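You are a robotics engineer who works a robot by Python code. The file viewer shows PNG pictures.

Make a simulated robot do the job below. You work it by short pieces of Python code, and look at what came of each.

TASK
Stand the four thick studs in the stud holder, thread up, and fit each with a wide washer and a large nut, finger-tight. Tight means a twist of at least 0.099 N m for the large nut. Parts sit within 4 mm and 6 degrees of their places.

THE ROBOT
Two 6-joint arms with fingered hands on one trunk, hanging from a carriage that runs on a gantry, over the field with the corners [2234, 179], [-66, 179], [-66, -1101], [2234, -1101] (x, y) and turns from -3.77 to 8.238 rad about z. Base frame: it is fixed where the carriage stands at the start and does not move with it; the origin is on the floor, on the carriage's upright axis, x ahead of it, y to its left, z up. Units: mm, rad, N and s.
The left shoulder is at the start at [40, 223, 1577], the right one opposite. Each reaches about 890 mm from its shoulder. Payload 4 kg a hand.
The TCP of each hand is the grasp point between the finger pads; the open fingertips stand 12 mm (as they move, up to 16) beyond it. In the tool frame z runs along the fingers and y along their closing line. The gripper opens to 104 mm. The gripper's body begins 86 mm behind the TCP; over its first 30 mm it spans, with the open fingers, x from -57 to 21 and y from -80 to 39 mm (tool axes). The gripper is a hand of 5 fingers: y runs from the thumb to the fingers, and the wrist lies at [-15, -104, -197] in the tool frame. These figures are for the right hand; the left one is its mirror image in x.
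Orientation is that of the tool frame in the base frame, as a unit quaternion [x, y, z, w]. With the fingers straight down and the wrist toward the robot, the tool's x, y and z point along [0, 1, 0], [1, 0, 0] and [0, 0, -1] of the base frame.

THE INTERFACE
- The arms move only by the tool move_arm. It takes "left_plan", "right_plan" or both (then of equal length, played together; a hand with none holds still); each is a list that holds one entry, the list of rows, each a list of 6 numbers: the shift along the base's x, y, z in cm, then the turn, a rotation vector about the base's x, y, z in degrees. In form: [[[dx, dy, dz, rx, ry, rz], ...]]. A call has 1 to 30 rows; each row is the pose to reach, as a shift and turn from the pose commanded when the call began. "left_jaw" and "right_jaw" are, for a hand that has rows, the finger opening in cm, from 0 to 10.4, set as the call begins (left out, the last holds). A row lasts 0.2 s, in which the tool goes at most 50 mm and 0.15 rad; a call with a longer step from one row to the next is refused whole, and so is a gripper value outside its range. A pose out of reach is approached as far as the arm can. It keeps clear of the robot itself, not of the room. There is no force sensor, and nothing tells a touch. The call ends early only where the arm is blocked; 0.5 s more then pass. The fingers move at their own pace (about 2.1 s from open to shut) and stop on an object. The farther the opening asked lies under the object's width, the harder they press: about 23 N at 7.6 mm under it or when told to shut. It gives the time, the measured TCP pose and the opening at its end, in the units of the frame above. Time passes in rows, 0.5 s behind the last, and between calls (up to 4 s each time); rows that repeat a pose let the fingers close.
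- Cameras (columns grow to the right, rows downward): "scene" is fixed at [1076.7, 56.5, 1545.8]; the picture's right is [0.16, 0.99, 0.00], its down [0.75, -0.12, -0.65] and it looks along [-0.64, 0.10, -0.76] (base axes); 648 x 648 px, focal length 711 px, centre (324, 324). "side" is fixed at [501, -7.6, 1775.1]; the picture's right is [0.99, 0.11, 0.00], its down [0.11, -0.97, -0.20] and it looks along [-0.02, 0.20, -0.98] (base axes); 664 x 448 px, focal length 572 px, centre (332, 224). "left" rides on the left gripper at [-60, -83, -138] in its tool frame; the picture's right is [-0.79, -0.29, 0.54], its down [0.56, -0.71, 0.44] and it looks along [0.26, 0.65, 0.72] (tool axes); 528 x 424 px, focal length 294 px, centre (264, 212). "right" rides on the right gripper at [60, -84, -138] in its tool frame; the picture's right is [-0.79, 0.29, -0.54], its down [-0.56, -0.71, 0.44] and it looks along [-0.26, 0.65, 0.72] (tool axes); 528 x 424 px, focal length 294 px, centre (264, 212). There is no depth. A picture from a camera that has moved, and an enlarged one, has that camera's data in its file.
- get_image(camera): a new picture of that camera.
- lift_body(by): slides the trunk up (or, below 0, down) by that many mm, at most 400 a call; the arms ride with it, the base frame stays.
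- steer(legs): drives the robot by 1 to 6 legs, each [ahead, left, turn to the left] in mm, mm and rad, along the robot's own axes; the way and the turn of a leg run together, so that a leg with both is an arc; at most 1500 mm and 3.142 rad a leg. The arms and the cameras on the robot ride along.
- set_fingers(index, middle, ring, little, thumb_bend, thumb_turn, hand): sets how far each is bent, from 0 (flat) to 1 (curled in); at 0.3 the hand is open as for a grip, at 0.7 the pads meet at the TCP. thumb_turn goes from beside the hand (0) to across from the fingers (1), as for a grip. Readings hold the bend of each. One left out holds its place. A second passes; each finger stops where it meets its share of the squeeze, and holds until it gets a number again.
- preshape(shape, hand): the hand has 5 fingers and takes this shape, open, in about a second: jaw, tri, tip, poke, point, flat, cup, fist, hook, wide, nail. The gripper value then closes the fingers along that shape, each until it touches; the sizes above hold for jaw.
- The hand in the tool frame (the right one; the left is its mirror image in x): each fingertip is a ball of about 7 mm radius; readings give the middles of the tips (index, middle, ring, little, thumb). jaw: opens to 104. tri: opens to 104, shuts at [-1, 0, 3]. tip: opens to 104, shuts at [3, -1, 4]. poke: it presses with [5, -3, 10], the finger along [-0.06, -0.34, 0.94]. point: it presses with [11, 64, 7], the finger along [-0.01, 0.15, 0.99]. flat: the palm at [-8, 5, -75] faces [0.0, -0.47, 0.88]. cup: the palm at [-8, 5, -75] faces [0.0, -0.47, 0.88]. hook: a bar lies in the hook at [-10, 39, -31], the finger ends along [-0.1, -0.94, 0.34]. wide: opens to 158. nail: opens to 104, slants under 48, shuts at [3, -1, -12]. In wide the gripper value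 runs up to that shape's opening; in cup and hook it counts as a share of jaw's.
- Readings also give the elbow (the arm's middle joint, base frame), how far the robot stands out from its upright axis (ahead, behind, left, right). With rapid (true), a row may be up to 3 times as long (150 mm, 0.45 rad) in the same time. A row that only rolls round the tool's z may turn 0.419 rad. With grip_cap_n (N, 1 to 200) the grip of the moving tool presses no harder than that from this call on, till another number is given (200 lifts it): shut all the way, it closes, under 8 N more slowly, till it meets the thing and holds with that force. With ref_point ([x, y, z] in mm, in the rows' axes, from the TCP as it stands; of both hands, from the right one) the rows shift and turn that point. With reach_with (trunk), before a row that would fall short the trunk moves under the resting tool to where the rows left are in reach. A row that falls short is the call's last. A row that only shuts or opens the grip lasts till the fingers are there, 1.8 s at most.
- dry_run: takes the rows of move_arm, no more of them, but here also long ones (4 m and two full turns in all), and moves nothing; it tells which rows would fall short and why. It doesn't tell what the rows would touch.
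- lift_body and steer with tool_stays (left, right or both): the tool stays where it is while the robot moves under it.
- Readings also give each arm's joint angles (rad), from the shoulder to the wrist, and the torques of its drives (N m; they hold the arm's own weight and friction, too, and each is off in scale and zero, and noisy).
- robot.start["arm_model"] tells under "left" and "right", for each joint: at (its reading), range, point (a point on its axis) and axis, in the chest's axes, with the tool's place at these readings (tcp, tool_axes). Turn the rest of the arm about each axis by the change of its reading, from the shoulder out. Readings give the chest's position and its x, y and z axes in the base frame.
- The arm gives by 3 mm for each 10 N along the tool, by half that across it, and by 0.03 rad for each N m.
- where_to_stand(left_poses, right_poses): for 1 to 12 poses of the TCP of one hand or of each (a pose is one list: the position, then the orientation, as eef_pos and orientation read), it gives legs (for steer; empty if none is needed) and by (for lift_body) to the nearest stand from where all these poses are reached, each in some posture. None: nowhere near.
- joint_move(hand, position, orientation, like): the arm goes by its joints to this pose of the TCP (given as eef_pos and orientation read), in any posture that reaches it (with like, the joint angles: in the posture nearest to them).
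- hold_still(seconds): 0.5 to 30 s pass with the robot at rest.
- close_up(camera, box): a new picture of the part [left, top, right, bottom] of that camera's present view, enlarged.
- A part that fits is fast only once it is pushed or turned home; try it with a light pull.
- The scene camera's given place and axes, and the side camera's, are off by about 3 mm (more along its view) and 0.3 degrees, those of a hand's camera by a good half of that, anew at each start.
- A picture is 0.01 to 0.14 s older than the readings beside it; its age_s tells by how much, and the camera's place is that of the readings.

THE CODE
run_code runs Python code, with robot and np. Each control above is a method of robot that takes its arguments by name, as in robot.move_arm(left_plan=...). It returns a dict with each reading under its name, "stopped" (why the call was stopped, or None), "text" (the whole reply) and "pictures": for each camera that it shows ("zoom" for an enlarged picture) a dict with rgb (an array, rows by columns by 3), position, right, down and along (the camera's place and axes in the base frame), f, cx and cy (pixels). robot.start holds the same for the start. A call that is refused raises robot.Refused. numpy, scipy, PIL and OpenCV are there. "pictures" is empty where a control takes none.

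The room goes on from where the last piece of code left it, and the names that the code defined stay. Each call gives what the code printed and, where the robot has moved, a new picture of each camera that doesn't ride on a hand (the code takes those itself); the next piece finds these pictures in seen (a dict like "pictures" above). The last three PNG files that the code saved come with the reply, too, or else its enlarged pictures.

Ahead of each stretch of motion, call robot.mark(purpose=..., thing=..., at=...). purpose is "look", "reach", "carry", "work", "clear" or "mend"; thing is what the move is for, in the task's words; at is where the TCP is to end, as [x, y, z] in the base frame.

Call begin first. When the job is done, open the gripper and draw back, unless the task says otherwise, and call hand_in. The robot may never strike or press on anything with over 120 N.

Request:
begin()

```text
The code runs in /workdir/runs/start0.
t: 0.0
left_eef_pos: [500.2, 352.9, 1100.1]
left_orientation: [0.708, 0.707, 0.0, 0.0]
left_gripper_width: 103.5
left_shape: jaw
left_bend: [0.3, 0.3, 0.3, 0.3, 0.3, 0.98]
left_fingertips: [[-11.3, 57.3, 3.2], [9.7, 58.5, 4.2], [30.7, 58.8, 0.4], [55.6, 54.9, -17.5], [-0.3, -58.5, 2.1]]
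left_joint angles: [0.047, 0.271, 0.0, 1.784, 0.241, -1.178, 0.061]
left_joint torques: [10.02, 6.5, 0.73, 6.84, -0.82, 0.73, 0.14]
left_elbow: [87.9, 315.2, 1245.4]
right_eef_pos: [606.2, -139.3, 1009.3]
right_orientation: [0.707, 0.707, -0.001, 0.0]
right_gripper_width: 103.8
right_shape: jaw
right_bend: [0.3, 0.3, 0.3, 0.3, 0.3, 0.98]
right_fingertips: [[11.1, 57.3, 3.0], [-10.7, 58.6, 3.8], [-30.8, 58.7, -0.4], [-54.7, 54.8, -17.8], [-0.6, -59.9, 2.8]]
right_joint angles: [0.396, -0.243, 0.0, 0.99, -0.344, -0.763, 0.192]
right_joint torques: [15.11, -3.2, 0.92, 8.2, -1.02, 0.68, 0.11]
right_elbow: [195.5, -138.7, 1278.5]
trunk travel left (down, up): [-750.0, 50.0]
robot x, y, heading: [-1.9, 0.2, -0.005]
stands out: [683.0, 94.0, 415.0, 290.0]
chest position: [-0.1, -0.7, 1575.8]
chest axes: [[1.0, 0.0, 0.0], [0.0, 1.0, 0.0], [0.0, 0.0, 1.0]]
at 0 s; pictures: scene, side
```

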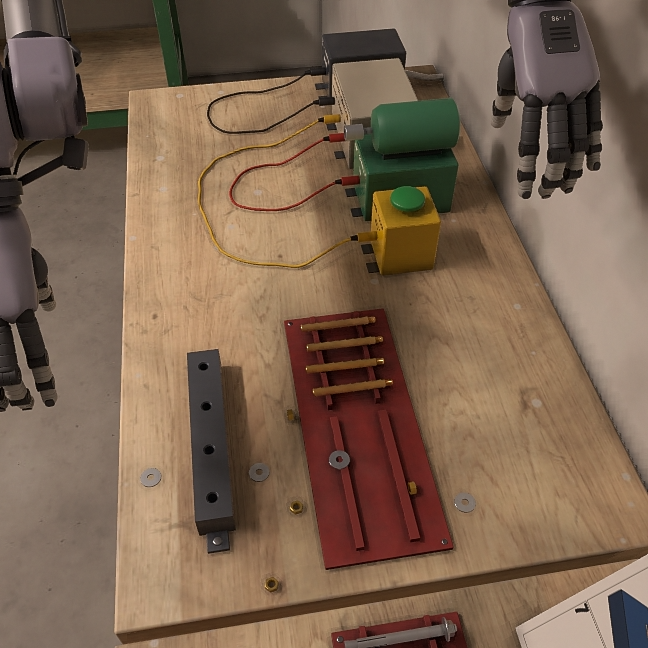

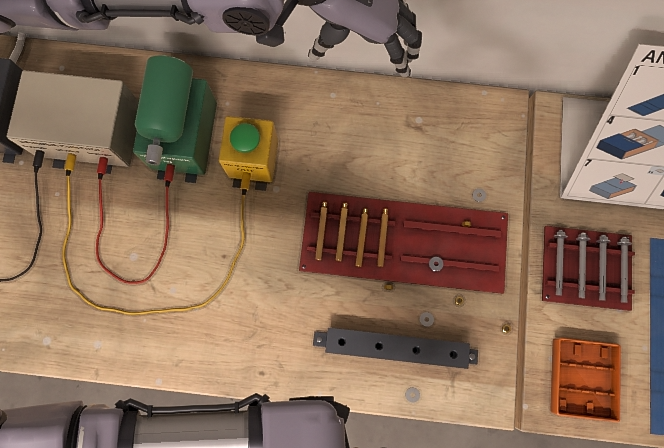

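```python
import numpy as np, cv2, json
from PIL import Image
print(robot.start.keys())
for k,v in robot.start.items():
    if k not in('pictures','text'): print(k, v)
for c,p in robot.start['pictures'].items():
    print(c,{k:v for k,v in p.items() if k!='rgb'})
r=robot.close_up(camera='scene', box=[120,290,500,620])
p=r['pictures']['zoom']; print({k:v for k,v in p.items() if k!='rgb'}, p['rgb'].shape)
Image.fromarray(p['rgb']).save('a.png')
r=robot.close_up(camera='side', box=[290,170,530,420])
p=r['pictures']['zoom']; print({k:v for k,v in p.items() if k!='rgb'}, p['rgb'].shape)
Image.fromarray(p['rgb']).save('b.png')
```

```text
dict_keys(['stopped', 'text', 't', 'left_eef_pos', 'left_orientation', 'left_gripper_width', 'left_shape', 'left_bend', 'left_fingertips', 'left_joint angles', 'left_joint torques', 'left_elbow', 'right_eef_pos', 'right_orientation', 'right_gripper_width', 'right_shape', 'right_bend', 'right_fingertips', 'right_joint angles', 'right_joint torques', 'right_elbow', 'trunk travel left (down, up)', 'robot x, y, heading', 'stands out', 'chest position', 'chest axes', 'pictures', 'arm_model'])
stopped None
t 0.0
left_eef_pos [500.2, 352.9, 1100.1]
left_orientation [0.708, 0.707, 0.0, 0.0]
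left_gripper_width 103.5
left_shape jaw
left_bend [0.3, 0.3, 0.3, 0.3, 0.3, 0.98]
left_fingertips [[-11.3, 57.3, 3.2], [9.7, 58.5, 4.2], [30.7, 58.8, 0.4], [55.6, 54.9, -17.5], [-0.3, -58.5, 2.1]]
left_joint angles [0.047, 0.271, 0.0, 1.784, 0.241, -1.178, 0.061]
left_joint torques [10.02, 6.5, 0.73, 6.84, -0.82, 0.73, 0.14]
left_elbow [87.9, 315.2, 1245.4]
right_eef_pos [606.2, -139.3, 1009.3]
right_orientation [0.707, 0.707, -0.001, 0.0]
right_gripper_width 103.8
right_shape jaw
right_bend [0.3, 0.3, 0.3, 0.3, 0.3, 0.98]
right_fingertips [[11.1, 57.3, 3.0], [-10.7, 58.6, 3.8], [-30.8, 58.7, -0.4], [-54.7, 54.8, -17.8], [-0.6, -59.9, 2.8]]
right_joint angles [0.396, -0.243, 0.0, 0.99, -0.344, -0.763, 0.192]
right_joint torques [15.11, -3.2, 0.92, 8.2, -1.02, 0.68, 0.11]
right_elbow [195.5, -138.7, 1278.5]
trunk travel left (down, up) [-750.0, 50.0]
robot x, y, heading [-1.9, 0.2, -0.005]
stands out [683.0, 94.0, 415.0, 290.0]
chest position [-0.1, -0.7, 1575.8]
chest axes [[1.0, 0.0, 0.0], [0.0, 1.0, 0.0], [0.0, 0.0, 1.0]]
arm_model {'left': {'at': [0.04643, 0.2707, 0.0, 1.78373, 0.24138, -1.17722, 0.06109], 'range': [[-1.15192, 2.96706], [-0.40143, 2.56563], [0.0, 0.0], [0.03491, 2.51327], [-2.86234, 2.86234], [-2.00713, 2.00713], [-3.00197, 3.00197]], 'point': [[40.0, 152.3, 0.0], [40.0, 223.0, 0.0], [44.6, 250.6, -99.4], [85.6, 315.0, -329.8], [188.9, 317.3, -333.4], [395.1, 367.9, -278.9], [428.2, 367.9, -322.8]], 'axis': [[0.0, -1.0, 0.0], [0.9989, 0.0, 0.0464], [0.0, 0.0, 0.0], [0.0124, -0.9636, -0.2671], [-0.9669, 0.0565, -0.2487], [-0.0488, -0.9981, -0.0368], [-0.6019, 0.0, 0.7986]], 'slides': [False, False, False, False, False, False, False], 'tcp': [499.5, 352.9, -476.1], 'tool_axes': [[0.0, 1.0, 0.0], [1.0, 0.0, 0.0001], [0.0001, 0.0, -1.0]]}, 'right': {'at':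 [0.39706, -0.24295, 0.0, 0.98873, -0.344, -0.76288, 0.19251], 'range': [[-1.15192, 2.96706], [-0.40143, 2.56563], [0.0, 0.0], [0.03491, 2.51327], [-2.86234, 2.86234], [-2.00713, 2.00713], [-3.00197, 3.00197]], 'point': [[40.0, -152.4, 0.0], [40.0, -223.0, 0.0], [78.7, -198.2, -92.4], [197.1, -140.2, -296.3], [287.8, -121.1, -342.1], [502.4, -154.7, -370.4], [535.5, -154.7, -414.3]], 'axis': [[0.0, -1.0, 0.0], [-0.9222, 0.0, -0.3867], [0.0, 0.0, 0.0], [0.093, -0.9706, -0.2218], [0.9767, 0.1322, -0.1691], [0.1528, -0.9815, 0.1151], [0.6018, 0.0, -0.7987]], 'slides': [False, False, False, False, False, False, False], 'tcp': [606.9, -139.7, -567.7], 'tool_axes': [[0.0, 1.0, 0.0], [1.0, 0.0, 0.0], [0.0, 0.0, -1.0]]}}
scene {'position': array([1076.7,   56.5, 1545.8]), 'right': array([0.1572, 0.9876, 0.    ]), 'down': array([ 0.7535, -0.1199, -0.6464]), 'along': array([-0.6384,  0.1016, -0.763 ]), 'f': 710.8, 'cx': 324.0, 'cy': 324.0, 'age_s': 0.023}
right {'position': array([ 524.7,  -77.9, 1146.8]), 'right': array([ 0.288 , -0.7887,  0.5432]), 'down': array([-0.7054, -0.5583, -0.4365]), 'along': array([ 0.6476, -0.2575, -0.7171]), 'f': 294.2, 'cx': 264.0, 'cy': 212.0, 'age_s': 0.044}
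left {'position': array([ 417.2,  293.4, 1239.2]), 'right': array([-0.2893, -0.7887, -0.5426]), 'down': array([-0.7056,  0.5588, -0.436 ]), 'along': array([ 0.647 ,  0.2567, -0.718 ]), 'f': 294.2, 'cx': 264.0, 'cy': 212.0, 'age_s': 0.04}
side {'position': array([ 501. ,   -7.6, 1775.1]), 'right': array([0.9938, 0.1113, 0.    ]), 'down': array([ 0.109 , -0.973 , -0.2036]), 'along': array([-0.0227,  0.2023, -0.9791]), 'f': 572.0, 'cx': 332.0, 'cy': 224.0, 'age_s': 0.036}
{'position': array([1076.7,   56.5, 1545.8]), 'right': array([0.1572, 0.9876, 0.    ]), 'down': array([ 0.7535, -0.1199, -0.6464]), 'along': array([-0.6384,  0.1016, -0.763 ]), 'f': 1212.1, 'cx': 347.9, 'cy': 100.6, 'age_s': 0.023} (648, 648, 3)
{'position': array([ 501. ,   -7.6, 1775.1]), 'right': array([0.9938, 0.1113, 0.    ]), 'down': array([ 0.109 , -0.973 , -0.2036]), 'along': array([-0.0227,  0.2023, -0.9791]), 'f': 1025.0, 'cx': 192.2, 'cy': 96.8, 'age_s': 0.036} (448, 664, 3)
at 0 s; pictures: a.png, b.png
```

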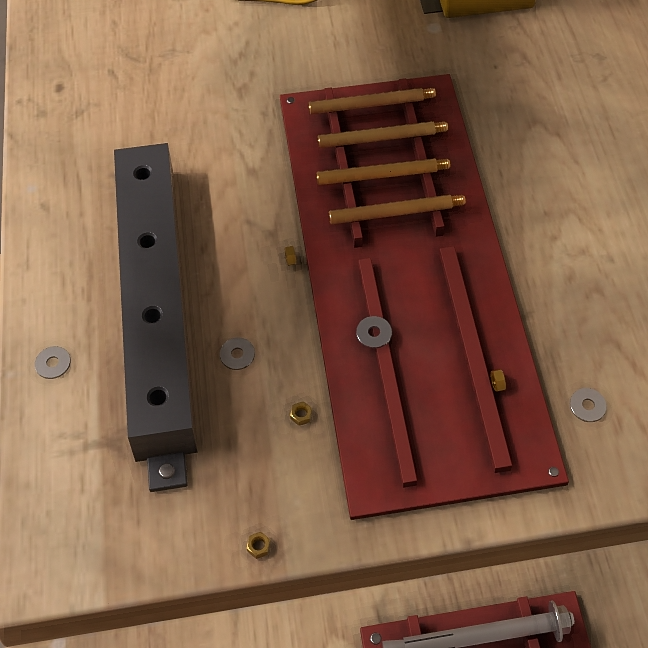

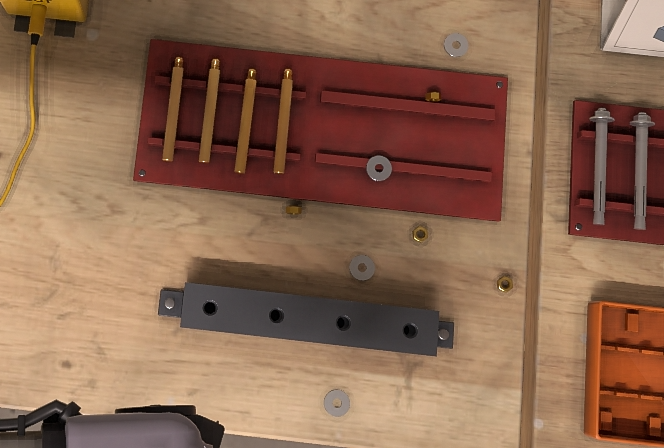

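```python
Z={}
def zoom(cam,box,name=None):
    r=robot.close_up(camera=cam, box=[int(b) for b in box])
    p=r['pictures']['zoom']
    if name:
        Z[name]=p
        Image.fromarray(p['rgb']).save(name+'.png')
    return p
def ray(p,u,v):
    d=np.array(p['along'])+np.array(p['right'])*(u-p['cx'])/p['f']+np.array(p['down'])*(v-p['cy'])/p['f']
    return np.array(p['position'],float), d/np.linalg.norm(d)
def onz(p,u,v,z):
    o,d=ray(p,u,v); return o+d*(z-o[2])/d[2]
def proj(p,X):
    d=np.array(X,float)-np.array(p['position'])
    z=d@np.array(p['along'])
    return np.array([p['cx']+p['f']*(d@np.array(p['right']))/z, p['cy']+p['f']*(d@np.array(p['down']))/z])
def tri(*obs):
    A=np.zeros((3,3));b=np.zeros(3);rs=[]
    for p,u,v in obs:
        o,d=ray(p,u,v);M=np.eye(3)-np.outer(d,d);A+=M;b+=M@o;rs.append((o,M))
    X=np.linalg.solve(A,b)
    return X,[round(float(np.linalg.norm(M@(X-o))),2) for o,M in rs]
zoom('scene',[290,300,410,420],'s_studs')
zoom('side',[300,192,411,275],'d_studs')
zoom('scene',[320,430,428,538],'s_rail')
```

```text
at 0 s; pictures: s_studs.png, d_studs.png, s_rail.png
```

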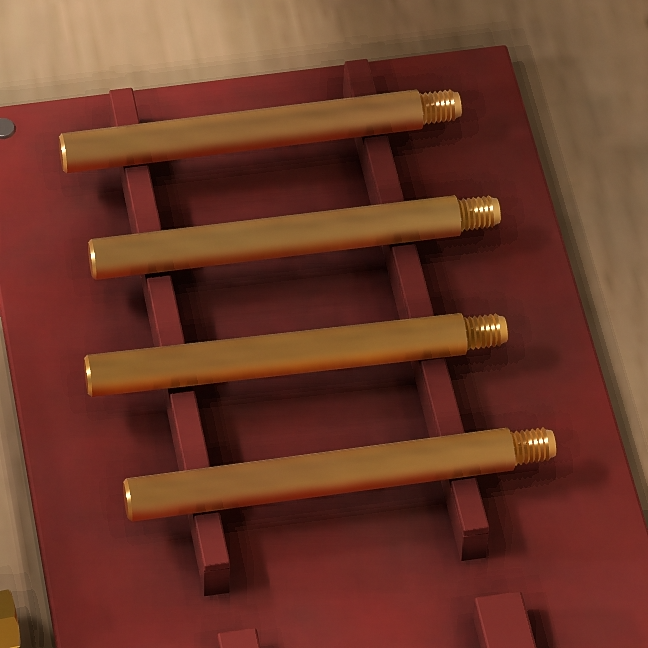

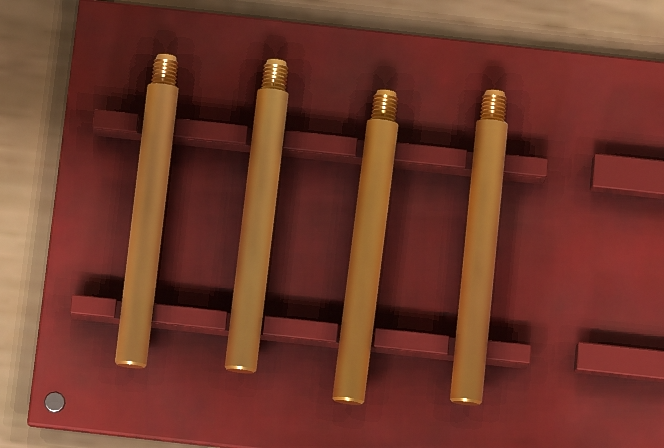

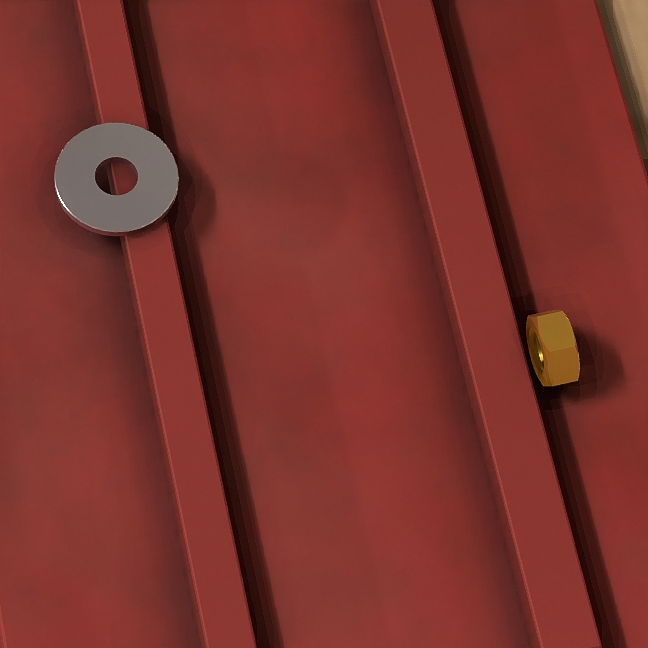

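```python
zoom('scene',[160,340,268,448],'s_h1')
zoom('scene',[170,450,278,558],'s_h2')
zoom('side',[305,295,416,370],'d_h1')
```

```text
at 0 s; pictures: s_h1.png, s_h2.png, d_h1.png
```

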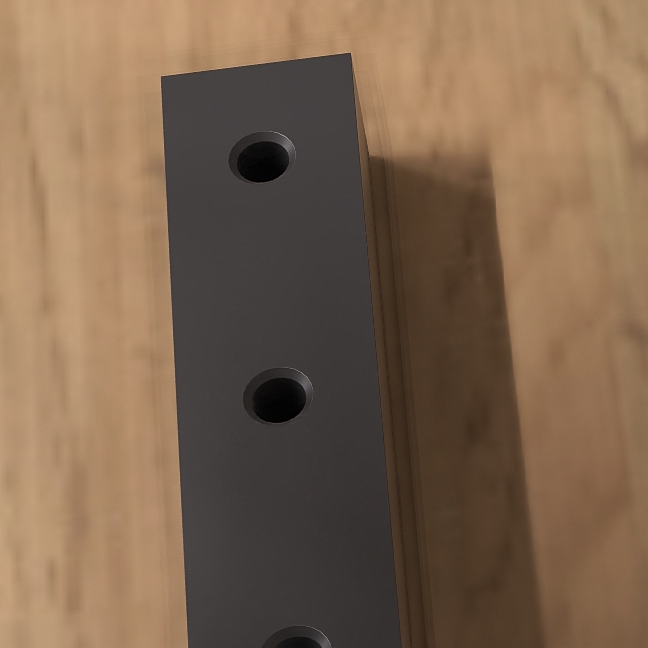

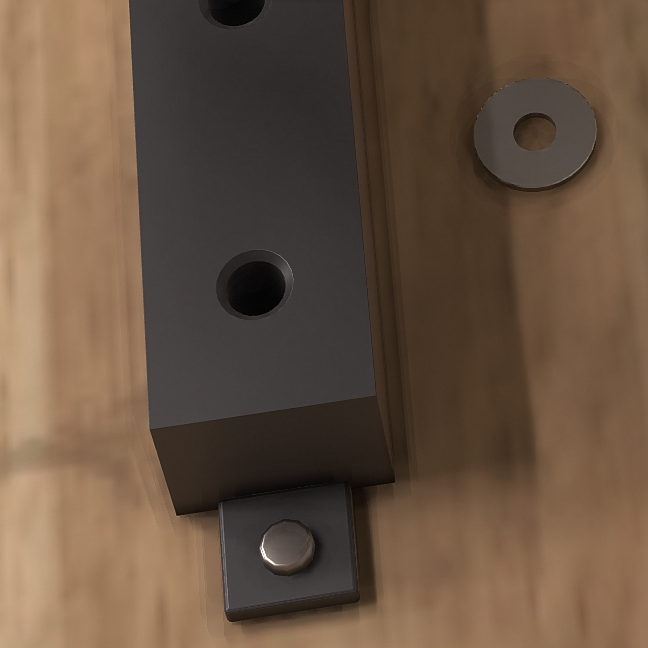

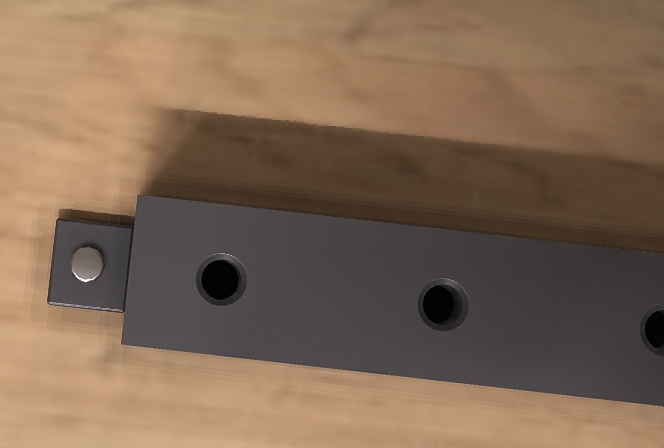

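```python
zoom('side',[390,335,501,410],'d_h2')
zoom('side',[375,250,486,325],'d_p1')
zoom('side',[410,180,521,255],'d_p2')
```

```text
at 0 s; pictures: d_h2.png, d_p1.png, d_p2.png
```

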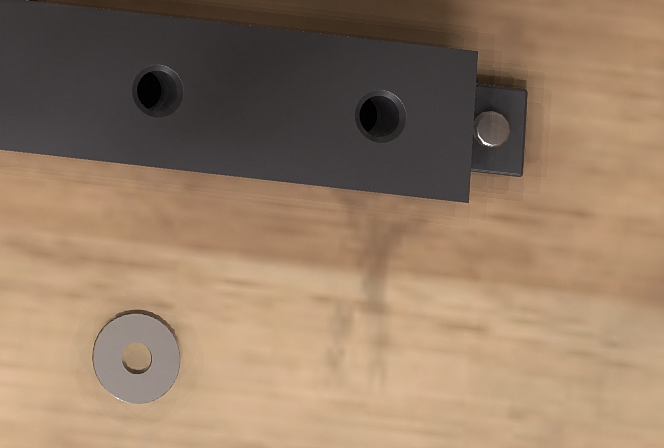

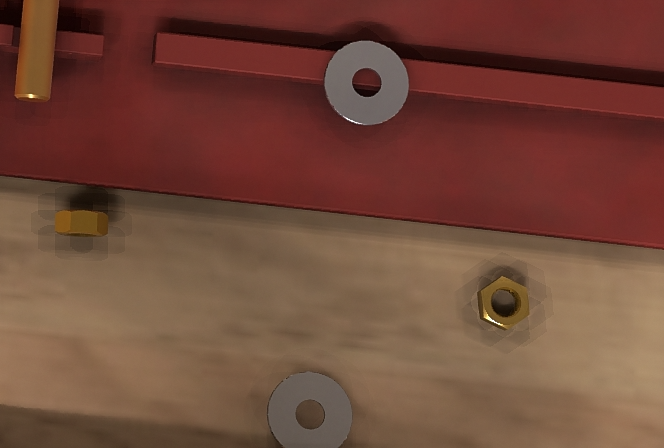

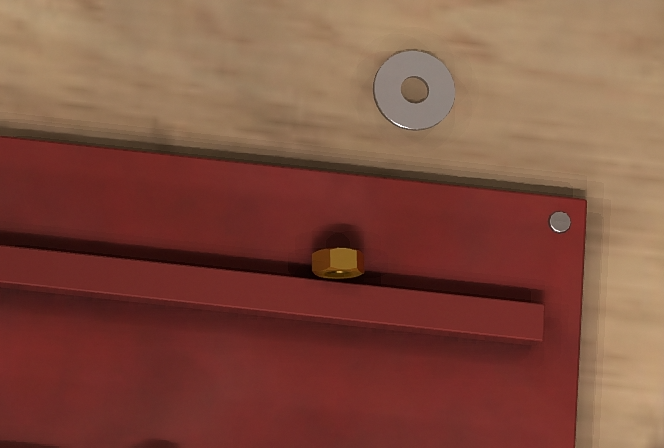

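```python
zoom('scene',[230,390,338,498],'s_p1')
zoom('scene',[230,492,338,600],'s_p2')
zoom('side',[440,280,551,355],'d_p3')
```

```text
at 0 s; pictures: s_p1.png, s_p2.png, d_p3.png
```

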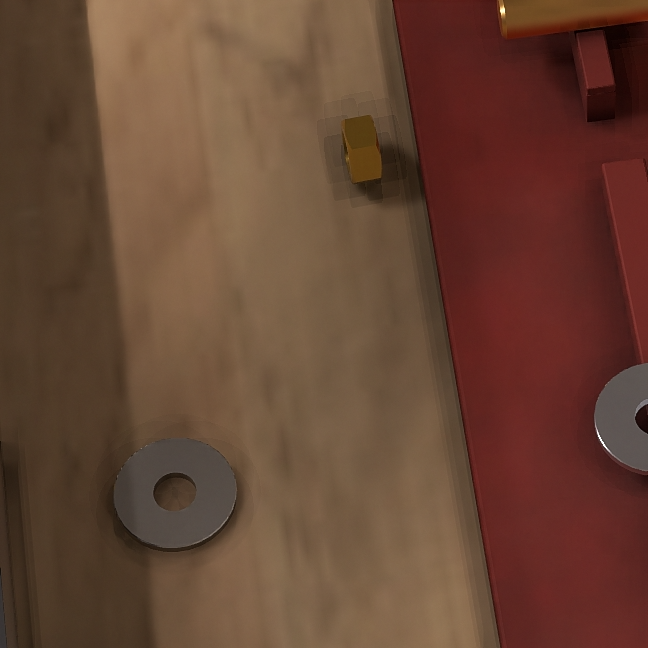

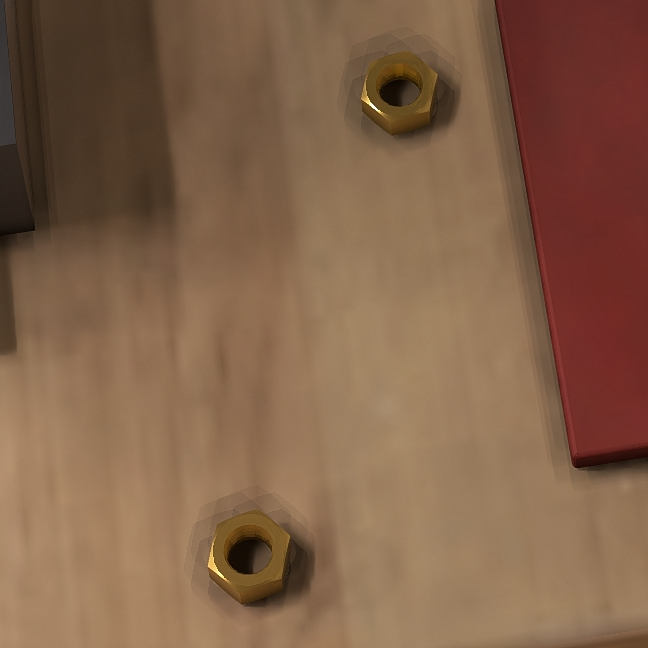

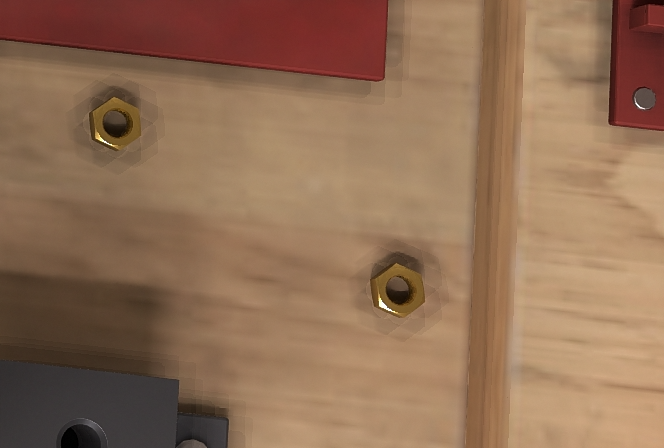

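```python
zoom('scene',[100,420,208,528],'s_w1')
zoom('scene',[400,450,508,558],'s_w4')
np.set_printoptions(precision=1,suppress=True,linewidth=160)
pairs={
'h1':(('s_h1',262,156.5),('d_h1',221,279.5)),
'h2':(('s_h1',278.5,395),('d_h1',443,304.5)),
'h4':(('s_h2',255,285),('d_h2',380.5,116)),
'hc_a':(('s_h1',161.5,76.5),('d_h1',121.5,344)),
'hc_b':(('s_h1',351,53),('d_h1',137,195)),
'hc_c':(('s_h2',150,429),('d_h2',469,202)),
'hc_d':(('s_h2',376,396),('d_h2',478,51)),
'w_mid':(('s_p1',175,492),('d_p1',310,414)),
'w_rail':(('s_rail',116.5,176.5),('d_p1',366.5,82.5)),
'nA':(('s_p2',399.5,81),('d_p3',116.5,122.5)),
'nB':(('s_p2',250,546),('d_p3',399,290)),
'nC':(('s_p1',361,148),('d_p1',81,222)),
'nD':(('s_rail',554,348),('d_p2',338,262)),
's1b':(('s_studs',63,153),('d_studs',130.5,364)),
's2b':(('s_studs',92,259),('d_studs',240.5,369)),
's3b':(('s_studs',88,375),('d_studs',348,400)),
's4b':(('s_studs',127,499),('d_studs',465.5,400)),
's1t':(('s_studs',461,105),('d_studs',166,56)),
's2t':(('s_studs',500,210),('d_studs',275,61)),
's3t':(('s_studs',507,329),('d_studs',385.5,92)),
's4t':(('s_studs',555,443),('d_studs',494.5,92)),
's1s':(('s_studs',421,110),('d_studs',163,86)),
's4s':(('s_studs',513,449),('d_studs',491.5,122)),
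'trayc':(('s_p2',576,461),('d_p3',384,78)),
}
T={}
for k,(a,b) in pairs.items():
    X,e=tri((Z[a[0]],a[1],a[2]),(Z[b[0]],b[1],b[2]));T[k]=X;print(k,X,e)
```

```text
h1 [517.1  -6.5 823.5] [2.53, 2.53]
h2 [577.9  -6.3 823.2] [2.42, 2.42]
h4 [699.7  -6.1 821.9] [2.34, 2.34]
hc_a [492.1 -26.7 823.4] [2.62, 2.62]
hc_b [491.7  13.6 823. ] [2.38, 2.38]
hc_c [725.1 -26.2 822.1] [2.47, 2.47]
hc_d [725.   14.2 821.8] [2.28, 2.28]
w_mid [657.4  47.3 787.3] [2.22, 2.22]
w_rail [663.8 142.4 801.7] [1.76, 1.76]
nA [709.4  85.1 792.3] [1.94, 1.94]
nB [792.5  47.2 790.6] [1.86, 1.86]
nC [586.9  93.8 793.1] [2.34, 2.34]
nD [711.6 219.2 797.8] [1.42, 1.42]
s1b [462.2 125.9 808.4] [2.27, 2.27]
s2b [496.8 128.2 808.4] [2.22, 2.22]
s3b [531.6 122.3 808.3] [2.19, 2.19]
s4b [568.4 126.3 808.1] [2.31, 2.31]
s1t [461.8 227.3 807.8] [1.75, 1.75]
s2t [496.9 229.7 807.7] [1.6, 1.6]
s3t [533.3 223.6 807.5] [1.53, 1.53]
s4t [568.1 227.5 807.6] [1.45, 1.45]
s1s [462.  217.1 808. ] [1.93, 1.93]
s4s [568.1 217.5 807.3] [1.54, 1.54]
trayc [785.8 106.8 788.6] [1.87, 1.87]
at 0 s; pictures: s_w1.png, s_w4.png
```

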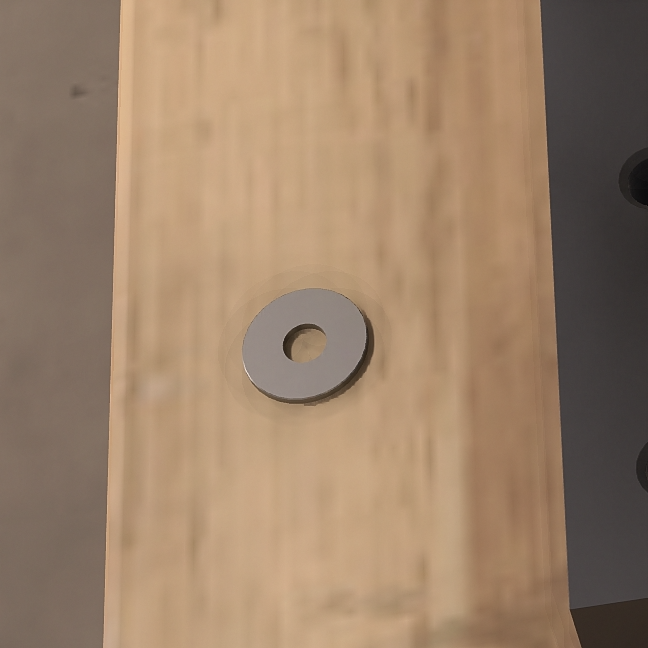

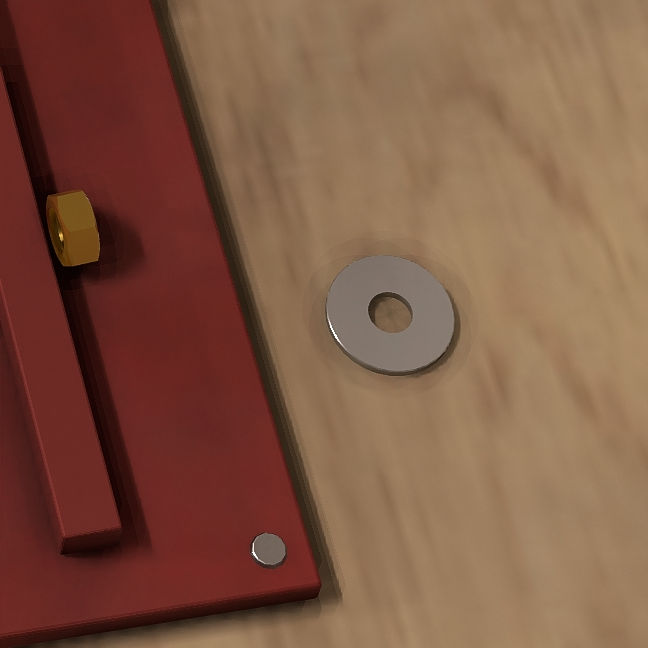

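```python
for c in('right','left'):
    r=robot.get_image(camera=c); p=r['pictures'][c]; Z[c+'0']=p
    Image.fromarray(p['rgb']).resize((1056,848),Image.LANCZOS).save(c+'0.png')
for k,(a,b) in {'w_out':(('s_w1',305,343.5),('d_h2',136.5,358)),'w_far':(('s_w4',390,312.5),('d_p2',414.5,89.5))}.items():
    X,e=tri((Z[a[0]],a[1],a[2]),(Z[b[0]],b[1],b[2]));T[k]=X;print(k,X,e); pairs[k]=(a,b)
```

```text
w_out [644.1 -79.4 787.3] [2.69, 2.69]
w_far [733.2 277.2 786.9] [1.15, 1.15]
at 0 s; pictures: right0.png, left0.png
```

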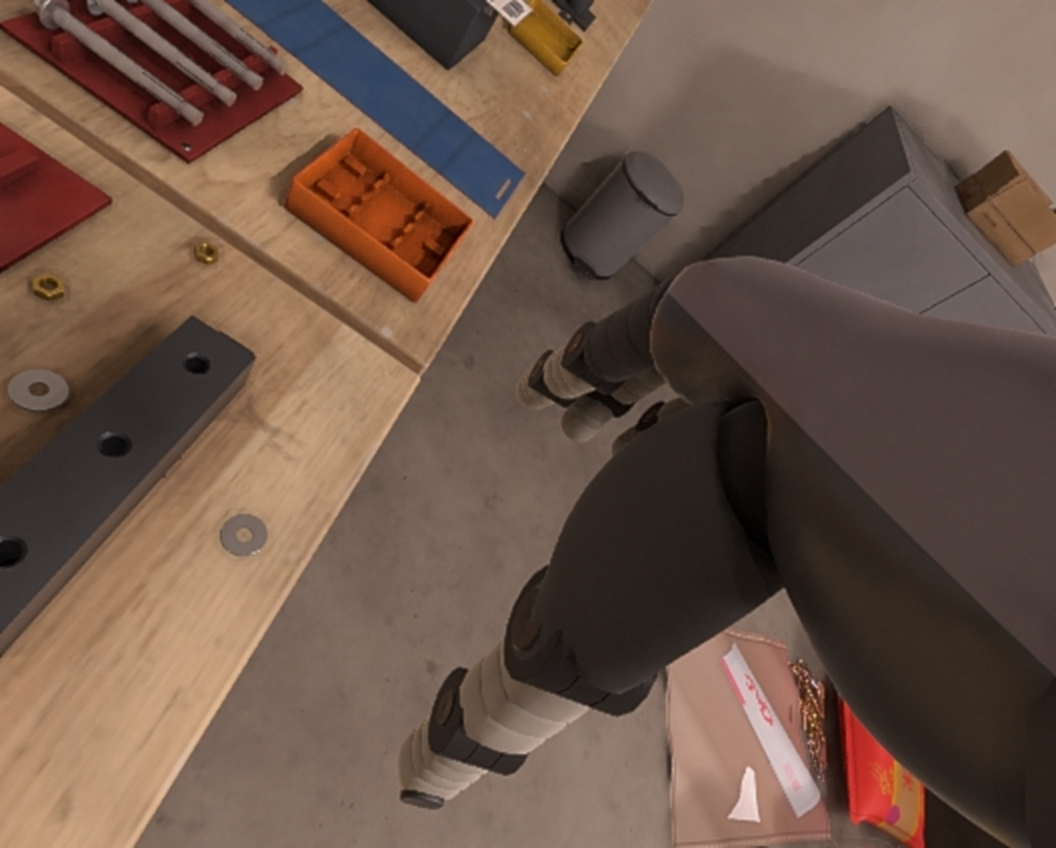

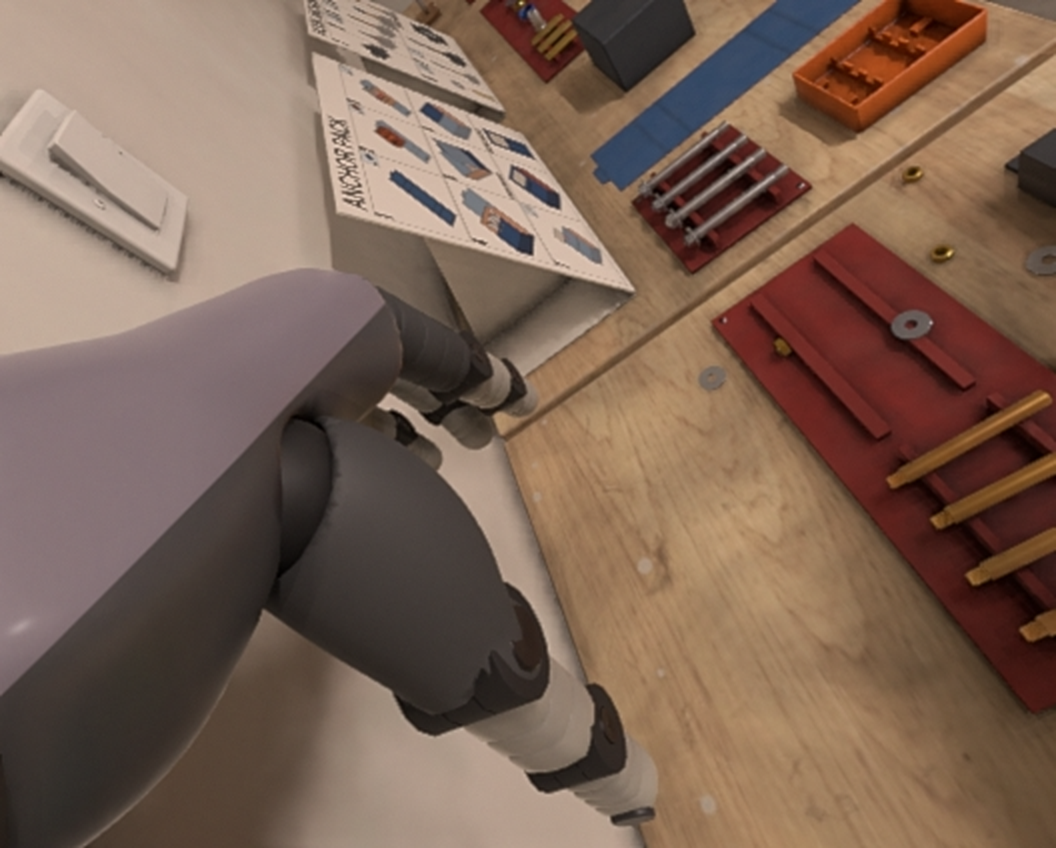

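```python
from scipy.spatial.transform import Rotation as Rot
from scipy.optimize import least_squares
import time
AM=robot.start['arm_model']
def rotm(a,t):
    a=np.array(a,float);n=np.linalg.norm(a)
    if n<1e-9: return np.eye(3)
    a=a/n;K=np.array([[0,-a[2],a[1]],[a[2],0,-a[0]],[-a[1],a[0],0]])
    return np.eye(3)+np.sin(t)*K+(1-np.cos(t))*K@K
def Rx(d): return rotm([1,0,0],np.radians(d))
def Ry(d): return rotm([0,1,0],np.radians(d))
def Rz(d): return rotm([0,0,1],np.radians(d))
R0=np.array([[0,1,0],[1,0,0],[0,0,-1.]]).T
def fk(h,q,full=False):
    m=AM[h];R=np.eye(3);t=np.zeros(3);P=[];A=[]
    for i in range(7):
        p=np.array(m['point'][i]);a=np.array(m['axis'][i])
        P.append(R@p+t);A.append(R@a)
        Ri=rotm(a,q[i]-m['at'][i]);t=R@(p-Ri@p)+t;R=R@Ri
    X=R@np.array(m['tcp'])+t;Rt=R@np.array(m['tool_axes']).T
    return (X,Rt,np.array(P),np.array(A)) if full else (X,Rt)
IDX=[0,1,3,4,5,6]
def ik(h,X,R,q0,it=40):
    q=np.array(q0,float)
    for _ in range(it):
        x,r,P,A=fk(h,q,True)
        e=np.r_[X-x,200*Rot.from_matrix(R@r.T).as_rotvec()]
        if np.linalg.norm(e)<0.05: break
        J=np.array([np.r_[np.cross(A[i],x-P[i]),200*A[i]] for i in IDX]).T
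        dq=np.linalg.solve(J.T@J+25*np.eye(6),J.T@e)
        dq*=min(1,0.4/np.abs(dq).max());q[IDX]+=dq
    rg=np.array(AM[h]['range'])
    mar=np.minimum(q-rg[:,0],rg[:,1]-q)[IDX]
    return q,np.linalg.norm(e),mar
def tochest(st,X,R):
    Rc=Rz(np.degrees(st[2]));return Rc.T@(np.array(X,float)-np.array([st[0],st[1],st[3]])),Rc.T@R
S=robot.start['pictures']
for uv in [(500,85),(300,62),(528,88),(520,430),(100,382)]:
    print('side',uv,onz(S['side'],*uv,785))
print('yellow top',tri((S['scene'],408,197),(S['side'],244,136)))
print('green top',tri((S['scene'],455,122),(S['side'],168,60)))
print('rails',tri((Z['s_studs'],203,567),(Z['d_studs'],529,362)),tri((Z['s_studs'],229,564),(Z['d_studs'],530,346)),tri((Z['s_studs'],463,532),(Z['d_studs'],546,176)),tri((Z['s_studs'],488,528),(Z['d_studs'],547,160)))
print('rail2',tri((Z['s_w4'],63,539),(Z['d_p2'],542,339)),tri((Z['s_w4'],120,527),(Z['d_p2'],544,304)))
print('sign', tri((S['scene'],517,628),(S['side'],562,197)))
p=Z['d_studs'];print('stud dia',np.linalg.norm(onz(p,459,260,808)-onz(p,492,263,808)), 'thread',np.linalg.norm(onz(p,482,104,808)-onz(p,506,106,808)))
p=Z['d_h1'];print('hole',np.linalg.norm(onz(p,202,279,823)-onz(p,240,279,823)),np.linalg.norm(onz(p,195.5,279,823)-onz(p,246.5,279,823)))
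p=Z['d_h2'];print('washer',np.linalg.norm(onz(p,93,358,787)-onz(p,180,358,787)),np.linalg.norm(onz(p,121.5,358,787)-onz(p,151.5,358,787)))
p=Z['d_p3'];print('nut',np.linalg.norm(onz(p,397,263,790)-onz(p,401,317,790)))
```

```text
side (500, 85) [759.5 494.5 785. ]
side (300, 62) [383.7 499.2 785. ]
side (528, 88) [811.6 494.3 785. ]
side (520, 430) [ 823.9 -112.5  785. ]
side (100, 382) [ 122.6 -114.3  785. ]
yellow top (array([323.6, 298.5, 900.3]), [2.82, 2.82])
green top (array([187.5, 403.7, 922.1]), [4.52, 4.52])
rails (array([587.5, 141.1, 804.5]), [2.29, 2.29]) (array([587.3, 146.8, 804. ]), [1.84, 1.84]) (array([587.4, 202.1, 804.4]), [1.94, 1.94]) (array([587.2, 207.7, 804.4]), [1.59, 1.59])
rail2 (array([772. , 202.8, 797.7]), [1.66, 1.66]) (array([771.8, 213.2, 798.6]), [1.45, 1.45])
sign (array([878.1, 288.7, 791.3]), [0.97, 0.97])
stud dia 10.522766162197035 thread 7.729438074806001
hole 10.37176104312292 13.919995084191312
washer 24.194810556086672 8.343038122788522
nut 15.076217967107738
at 0 s; pictures: none, as the robot has not moved
```

```python
qR0=np.array(robot.start['right_joint angles']);qL0=np.array(robot.start['left_joint angles'])
def rollrange(h,st,X,step=15,m=0.08):
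    hd=np.degrees(st[2])
    q,e,mar=ik(h,*tochest(st,X,Rz(hd)@R0),qR0 if h=='right' else qL0)
    if e>1 or mar.min()<m: return None
    out=[]
    for s in(-1,1):
        qq=q.copy();a=0
        while abs(a)<300:
            q2,e,mar=ik(h,*tochest(st,X,Rz(hd+a+s*step)@R0),qq)
            if e>1 or mar.min()<m or np.abs(q2-qq).max()>0.9: break
            a+=s*step;qq=q2
        out.append((a,int(mar.argmin())))
    return out
t0=time.time()
for st in [(0,0,0,1576),(100,50,0,1400),(150,80,0,1400),(200,80,0,1400),(150,80,0,1300),(200,80,0,1300),(100,80,0,1300),(200,80,0,1480),(300,-150,0.6,1400),(300,-150,0.6,1300),(450,-400,1.57,1400)]:
    print(st,[rollrange('right',st,[x,-6,900]) for x in(517,578,639,700)])
print(time.time()-t0)
```

```text
(0, 0, 0, 1576) [None, None, None, None]
(100, 50, 0, 1400) [None, None, None, None]
(150, 80, 0, 1400) [None, None, None, None]
(200, 80, 0, 1400) [None, None, None, None]
(150, 80, 0, 1300) [None, None, None, None]
(200, 80, 0, 1300) [None, None, None, None]
(100, 80, 0, 1300) [None, None, None, None]
(200, 80, 0, 1480) [None, None, None, None]
(300, -150, 0.6, 1400) [None, None, None, None]
(300, -150, 0.6, 1300) [None, None, None, None]
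(450, -400, 1.57, 1400) [None, None, None, [(-30, 1), (90, 4)]]
0.5306785106658936
at 0 s; pictures: none, as the robot has not moved
```

```python
def rr(h,Xc,step=15,m=0.06):
    q,e,mar=ik(h,Xc,R0,qR0 if h=='right' else qL0)
    if e>1 or mar.min()<m: return None
    out=[]
    for s in(-1,1):
        qq=q.copy();a=0
        while abs(a)<300:
            q2,e,mar=ik(h,Xc,Rz(a+s*step)@R0,qq)
            if e>1 or mar.min()<m or np.abs(q2-qq).max()>0.9: break
            a+=s*step;qq=q2
        out.append((a,int(mar.argmin()) if e<1 else 9))
    return out
for z in(-400,-500,-600):
  for x in(300,400,500,600):
    print(z,x,[rr('right',np.array([x,y,z])) for y in(-150,-250,-350,-450)])
```

```text
-400 300 [None, None, [(0, 2), (0, 9)], None]
-400 400 [None, [(-15, 1), (90, 4)], [(-90, 4), (105, 4)], [(-90, 4), (0, 9)]]
-400 500 [None, [(-90, 4), (75, 4)], [(-90, 4), (90, 4)], [(-105, 4), (90, 4)]]
-400 600 [[(0, 1), (120, 9)], [(-135, 9), (105, 9)], [(-135, 9), (90, 9)], [(-120, 9), (60, 9)]]
-500 300 [None, [(-15, 1), (105, 4)], [(-105, 4), (120, 4)], [(-105, 4), (120, 4)]]
-500 400 [None, [(-45, 1), (105, 4)], [(-105, 4), (105, 4)], [(-120, 4), (105, 4)]]
-500 500 [None, [(-120, 4), (105, 4)], [(-135, 4), (105, 4)], [(-150, 9), (90, 9)]]
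-500 600 [[(-30, 1), (90, 9)], [(-105, 9), (90, 9)], [(-105, 9), (60, 9)], [(-90, 9), (45, 9)]]
-600 300 [None, [(-135, 4), (120, 4)], [(-135, 4), (120, 4)], [(-150, 4), (135, 4)]]
-600 400 [None, [(-150, 5), (135, 4)], [(-165, 5), (150, 5)], [(-180, 5), (120, 9)]]
-600 500 [[(-30, 1), (120, 9)], [(-120, 9), (105, 9)], [(-120, 9), (90, 9)], [(-120, 9), (60, 9)]]
-600 600 [[(-45, 2), (60, 9)], [(-60, 9), (45, 9)], [(-60, 9), (30, 9)], [(-60, 9), (0, 9)]]
at 0 s; pictures: none, as the robot has not moved
```

```python
# analytic-ish fast reach test through the wrist point
def seeds(h,R):
    q=(qR0 if h=='right' else qL0).copy()
    q[:]=[0.2,0.1,0,1.2,0,-0.7,0]
    return q
def reach(h,st,X,R,yawrel=None,m=0.06):
    Xc,Rc=tochest(st,X,R)
    q=seeds(h,Rc)
    x0,r0=fk(h,q)
    rv=Rot.from_matrix(Rc@r0.T).as_rotvec()
    for s in(0.25,0.5,0.75):
        q,e,mar=ik(h,x0+(Xc-x0)*s,Rot.from_rotvec(rv*s).as_matrix()@r0,q,it=4)
    q,e,mar=ik(h,Xc,Rc,q,it=25)
    return (e<1 and mar.min()>m),q,e,mar
picks={'wm':(657,47,797),'wr':(664,142,810),'wo':(644,-79,797),'wf':(733,277,797),'nA':(709,85,797),'nB':(792,47,797),'nC':(587,94,797),'nD':(712,219,801)}
def evalstand(st):
    hd=np.degrees(st[2]);o={}
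    for k,X in picks.items():
        o[k]=[y for y in(-90,-60,-30,0,30,60,90) if reach('right',st,X,Rz(hd+y)@R0)[0]]
    for a in(15,30,45):
        for fl in(0,180):
            Rg=Rx(-a)@Rz(fl)@R0
            g=[int(reach('right',st,(x,183,808),Rg)[0]) for x in(462,497,532,568)]
            ins=[[y for y in(-60,-30,0,30,60,90) if reach('right',st,(x,-6,860),Rz(y)@Rx(90)@Rg)[0]] for x in(517,700)]
            o[(a,fl)]=(g,ins)
    o['roll']=[rr('right',tochest(st,[x,-6,900],R0)[0]) for x in(517,578,639,700)]
    return o
t0=time.time()
for st in[(200,-50,0.45,1400),(250,-150,0.8,1400),(300,-270,1.2,1400),(350,-330,1.57,1400),(250,0,0.45,1450),(280,-100,0.8,1450)]:
    print(st)
    for k,v in evalstand(st).items(): print('   ',k,v)
print(time.time()-t0)
```

```text
(200, -50, 0.45, 1400)
    wm [30, 60, 90]
    wr [60, 90]
    wo [-90, -60, -30, 0, 30, 60, 90]
    wf []
    nA [30, 60, 90]
    nB [-60, -30, 0, 30, 60]
    nC [90]
    nD [60]
    (15, 0) ([0, 0, 0, 0], [[0, 30, 60], [-30, 0, 30]])
    (15, 180) ([0, 0, 0, 0], [[], []])
    (30, 0) ([0, 0, 0, 0], [[0, 30, 60, 90], [0, 30, 60]])
    (30, 180) ([0, 0, 0, 0], [[-60, -30, 0], [-60, -30]])
    (45, 0) ([0, 0, 0, 0], [[30, 60, 90], [-30, 0, 30, 60]])
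    (45, 180) ([0, 0, 0, 0], [[-60, -30, 0], [-60, -30, 0]])
    roll [None, None, None, [(0, 1), (105, 4)]]
(250, -150, 0.8, 1400)
    wm [0, 30, 60, 90]
    wr [30, 60, 90]
    wo [-60, -30, 0, 30, 60, 90]
    wf []
    nA [-30, 0, 30, 60, 90]
    nB [-90, -60, -30, 0, 30, 60, 90]
    nC [60, 90]
    nD [0, 30, 60]
    (15, 0) ([0, 0, 0, 0], [[30, 60, 90], [30, 60]])
    (15, 180) ([0, 0, 0, 0], [[], []])
    (30, 0) ([0, 0, 0, 0], [[30, 60, 90], [0, 30, 60, 90]])
    (30, 180) ([0, 0, 0, 0], [[-30, 0], [-60, -30, 0]])
    (45, 0) ([0, 0, 0, 0], [[30, 60, 90], [-30, 0, 30, 60, 90]])
    (45, 180) ([0, 0, 0, 0], [[-30, 0], [-60, -30, 0]])
    roll [None, None, None, [(-15, 1), (90, 4)]]
(300, -270, 1.2, 1400)
    wm [-90, -60, -30, 0, 30, 60, 90]
    wr [-90, -60, -30, 0, 30, 60, 90]
    wo [-90, -60, -30, 0, 30, 60, 90]
    wf []
    nA [-90, -60, -30, 0, 30, 60, 90]
    nB [-90, -60, -30, 0, 30, 60, 90]
    nC [30, 60, 90]
    nD [-60, -30, 0, 30]
    (15, 0) ([0, 0, 0, 0], [[30, 60, 90], [0, 60, 90]])
    (15, 180) ([0, 0, 0, 0], [[], []])
    (30, 0) ([0, 0, 0, 0], [[30, 60, 90], [30, 60, 90]])
    (30, 180) ([0, 0, 0, 0], [[-30, 0, 30], [-60, -30, 0]])
    (45, 0) ([0, 0, 0, 0], [[60, 90], [-60, -30, 0, 30, 60, 90]])
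    (45, 180) ([0, 0, 0, 0], [[-30, 0, 30], [-60, -30, 0, 30]])
    roll [None, None, [(-15, 1), (90, 4)], [(-120, 4), (105, 4)]]
(350, -330, 1.57, 1400)
    wm [-90, -60, -30, 0, 30, 60, 90]
    wr [-90, -60, -30, 0, 30, 60, 90]
    wo [-90, -60, -30, 0, 30, 60, 90]
    wf [-60, -30, 0]
    nA [-90, -60, -30, 0, 30, 60, 90]
    nB [-90, -60, -30, 0, 30, 60, 90]
    nC [-90, -60, -30, 0, 30, 60, 90]
    nD [-90, -60, -30, 0, 30, 60]
    (15, 0) ([0, 0, 0, 1], [[30, 60, 90], [30, 90]])
    (15, 180) ([0, 0, 0, 0], [[-60, -30], [-60]])
    (30, 0) ([0, 0, 0, 0], [[60, 90], [60, 90]])
    (30, 180) ([0, 0, 0, 0], [[-60, -30, 0, 30, 60], [-60, -30]])
    (45, 0) ([0, 0, 0, 0], [[30, 60, 90], [-30, 0, 30, 60, 90]])
    (45, 180) ([0, 0, 0, 0], [[0, 30, 60], [-60, -30, 0, 30, 60]])
    roll [None, [(0, 1), (105, 4)], [(-120, 4), (105, 4)], [(-105, 4), (105, 4)]]
(250, 0, 0.45, 1450)
    wm [0, 30, 60, 90]
    wr [60, 90]
    wo [-90, -60, -30, 0, 30, 60, 90]
    wf []
    nA [0, 30, 60, 90]
    nB [-60, -30, 0, 30, 60]
    nC [60, 90]
    nD [60]
    (15, 0) ([0, 0, 0, 0], [[0, 30, 60, 90], [0, 30]])
    (15, 180) ([0, 0, 0, 0], [[], []])
    (30, 0) ([0, 0, 0, 0], [[0, 30, 60, 90], [0, 30, 60]])
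    (30, 180) ([0, 0, 0, 0], [[], [-60, -30]])
    (45, 0) ([0, 0, 0, 0], [[0, 30, 60, 90], [-60, -30, 0, 30, 60, 90]])
    (45, 180) ([0, 0, 0, 0], [[-60, -30, 0], [-60, -30]])
    roll [None, None, None, [(-15, 1), (105, 4)]]
(280, -100, 0.8, 1450)
    wm [-30, 0, 30, 60, 90]
    wr [30, 60, 90]
    wo [-90, -60, -30, 0, 30, 60, 90]
    wf [0, 30]
    nA [-90, -60, -30, 0, 30, 60, 90]
    nB [-90, -60, -30, 0, 30, 60, 90]
    nC [60, 90]
    nD [0, 30, 60]
    (15, 0) ([0, 0, 0, 0], [[30, 60, 90], [-30, 30, 60]])
    (15, 180) ([0, 0, 0, 0], [[], []])
    (30, 0) ([0, 0, 0, 0], [[30, 60, 90], [0, 30, 60, 90]])
    (30, 180) ([0, 0, 0, 0], [[], [-60, -30]])
    (45, 0) ([0, 0, 0, 0], [[30, 60, 90], [-60, -30, 0, 30, 60, 90]])
    (45, 180) ([0, 0, 0, 0], [[-60, -30, 0], [-60, -30, 0]])
    roll [None, None, [(0, 1), (105, 4)], [(-30, 1), (105, 4)]]
21.769343376159668
at 0 s; pictures: none, as the robot has not moved
```

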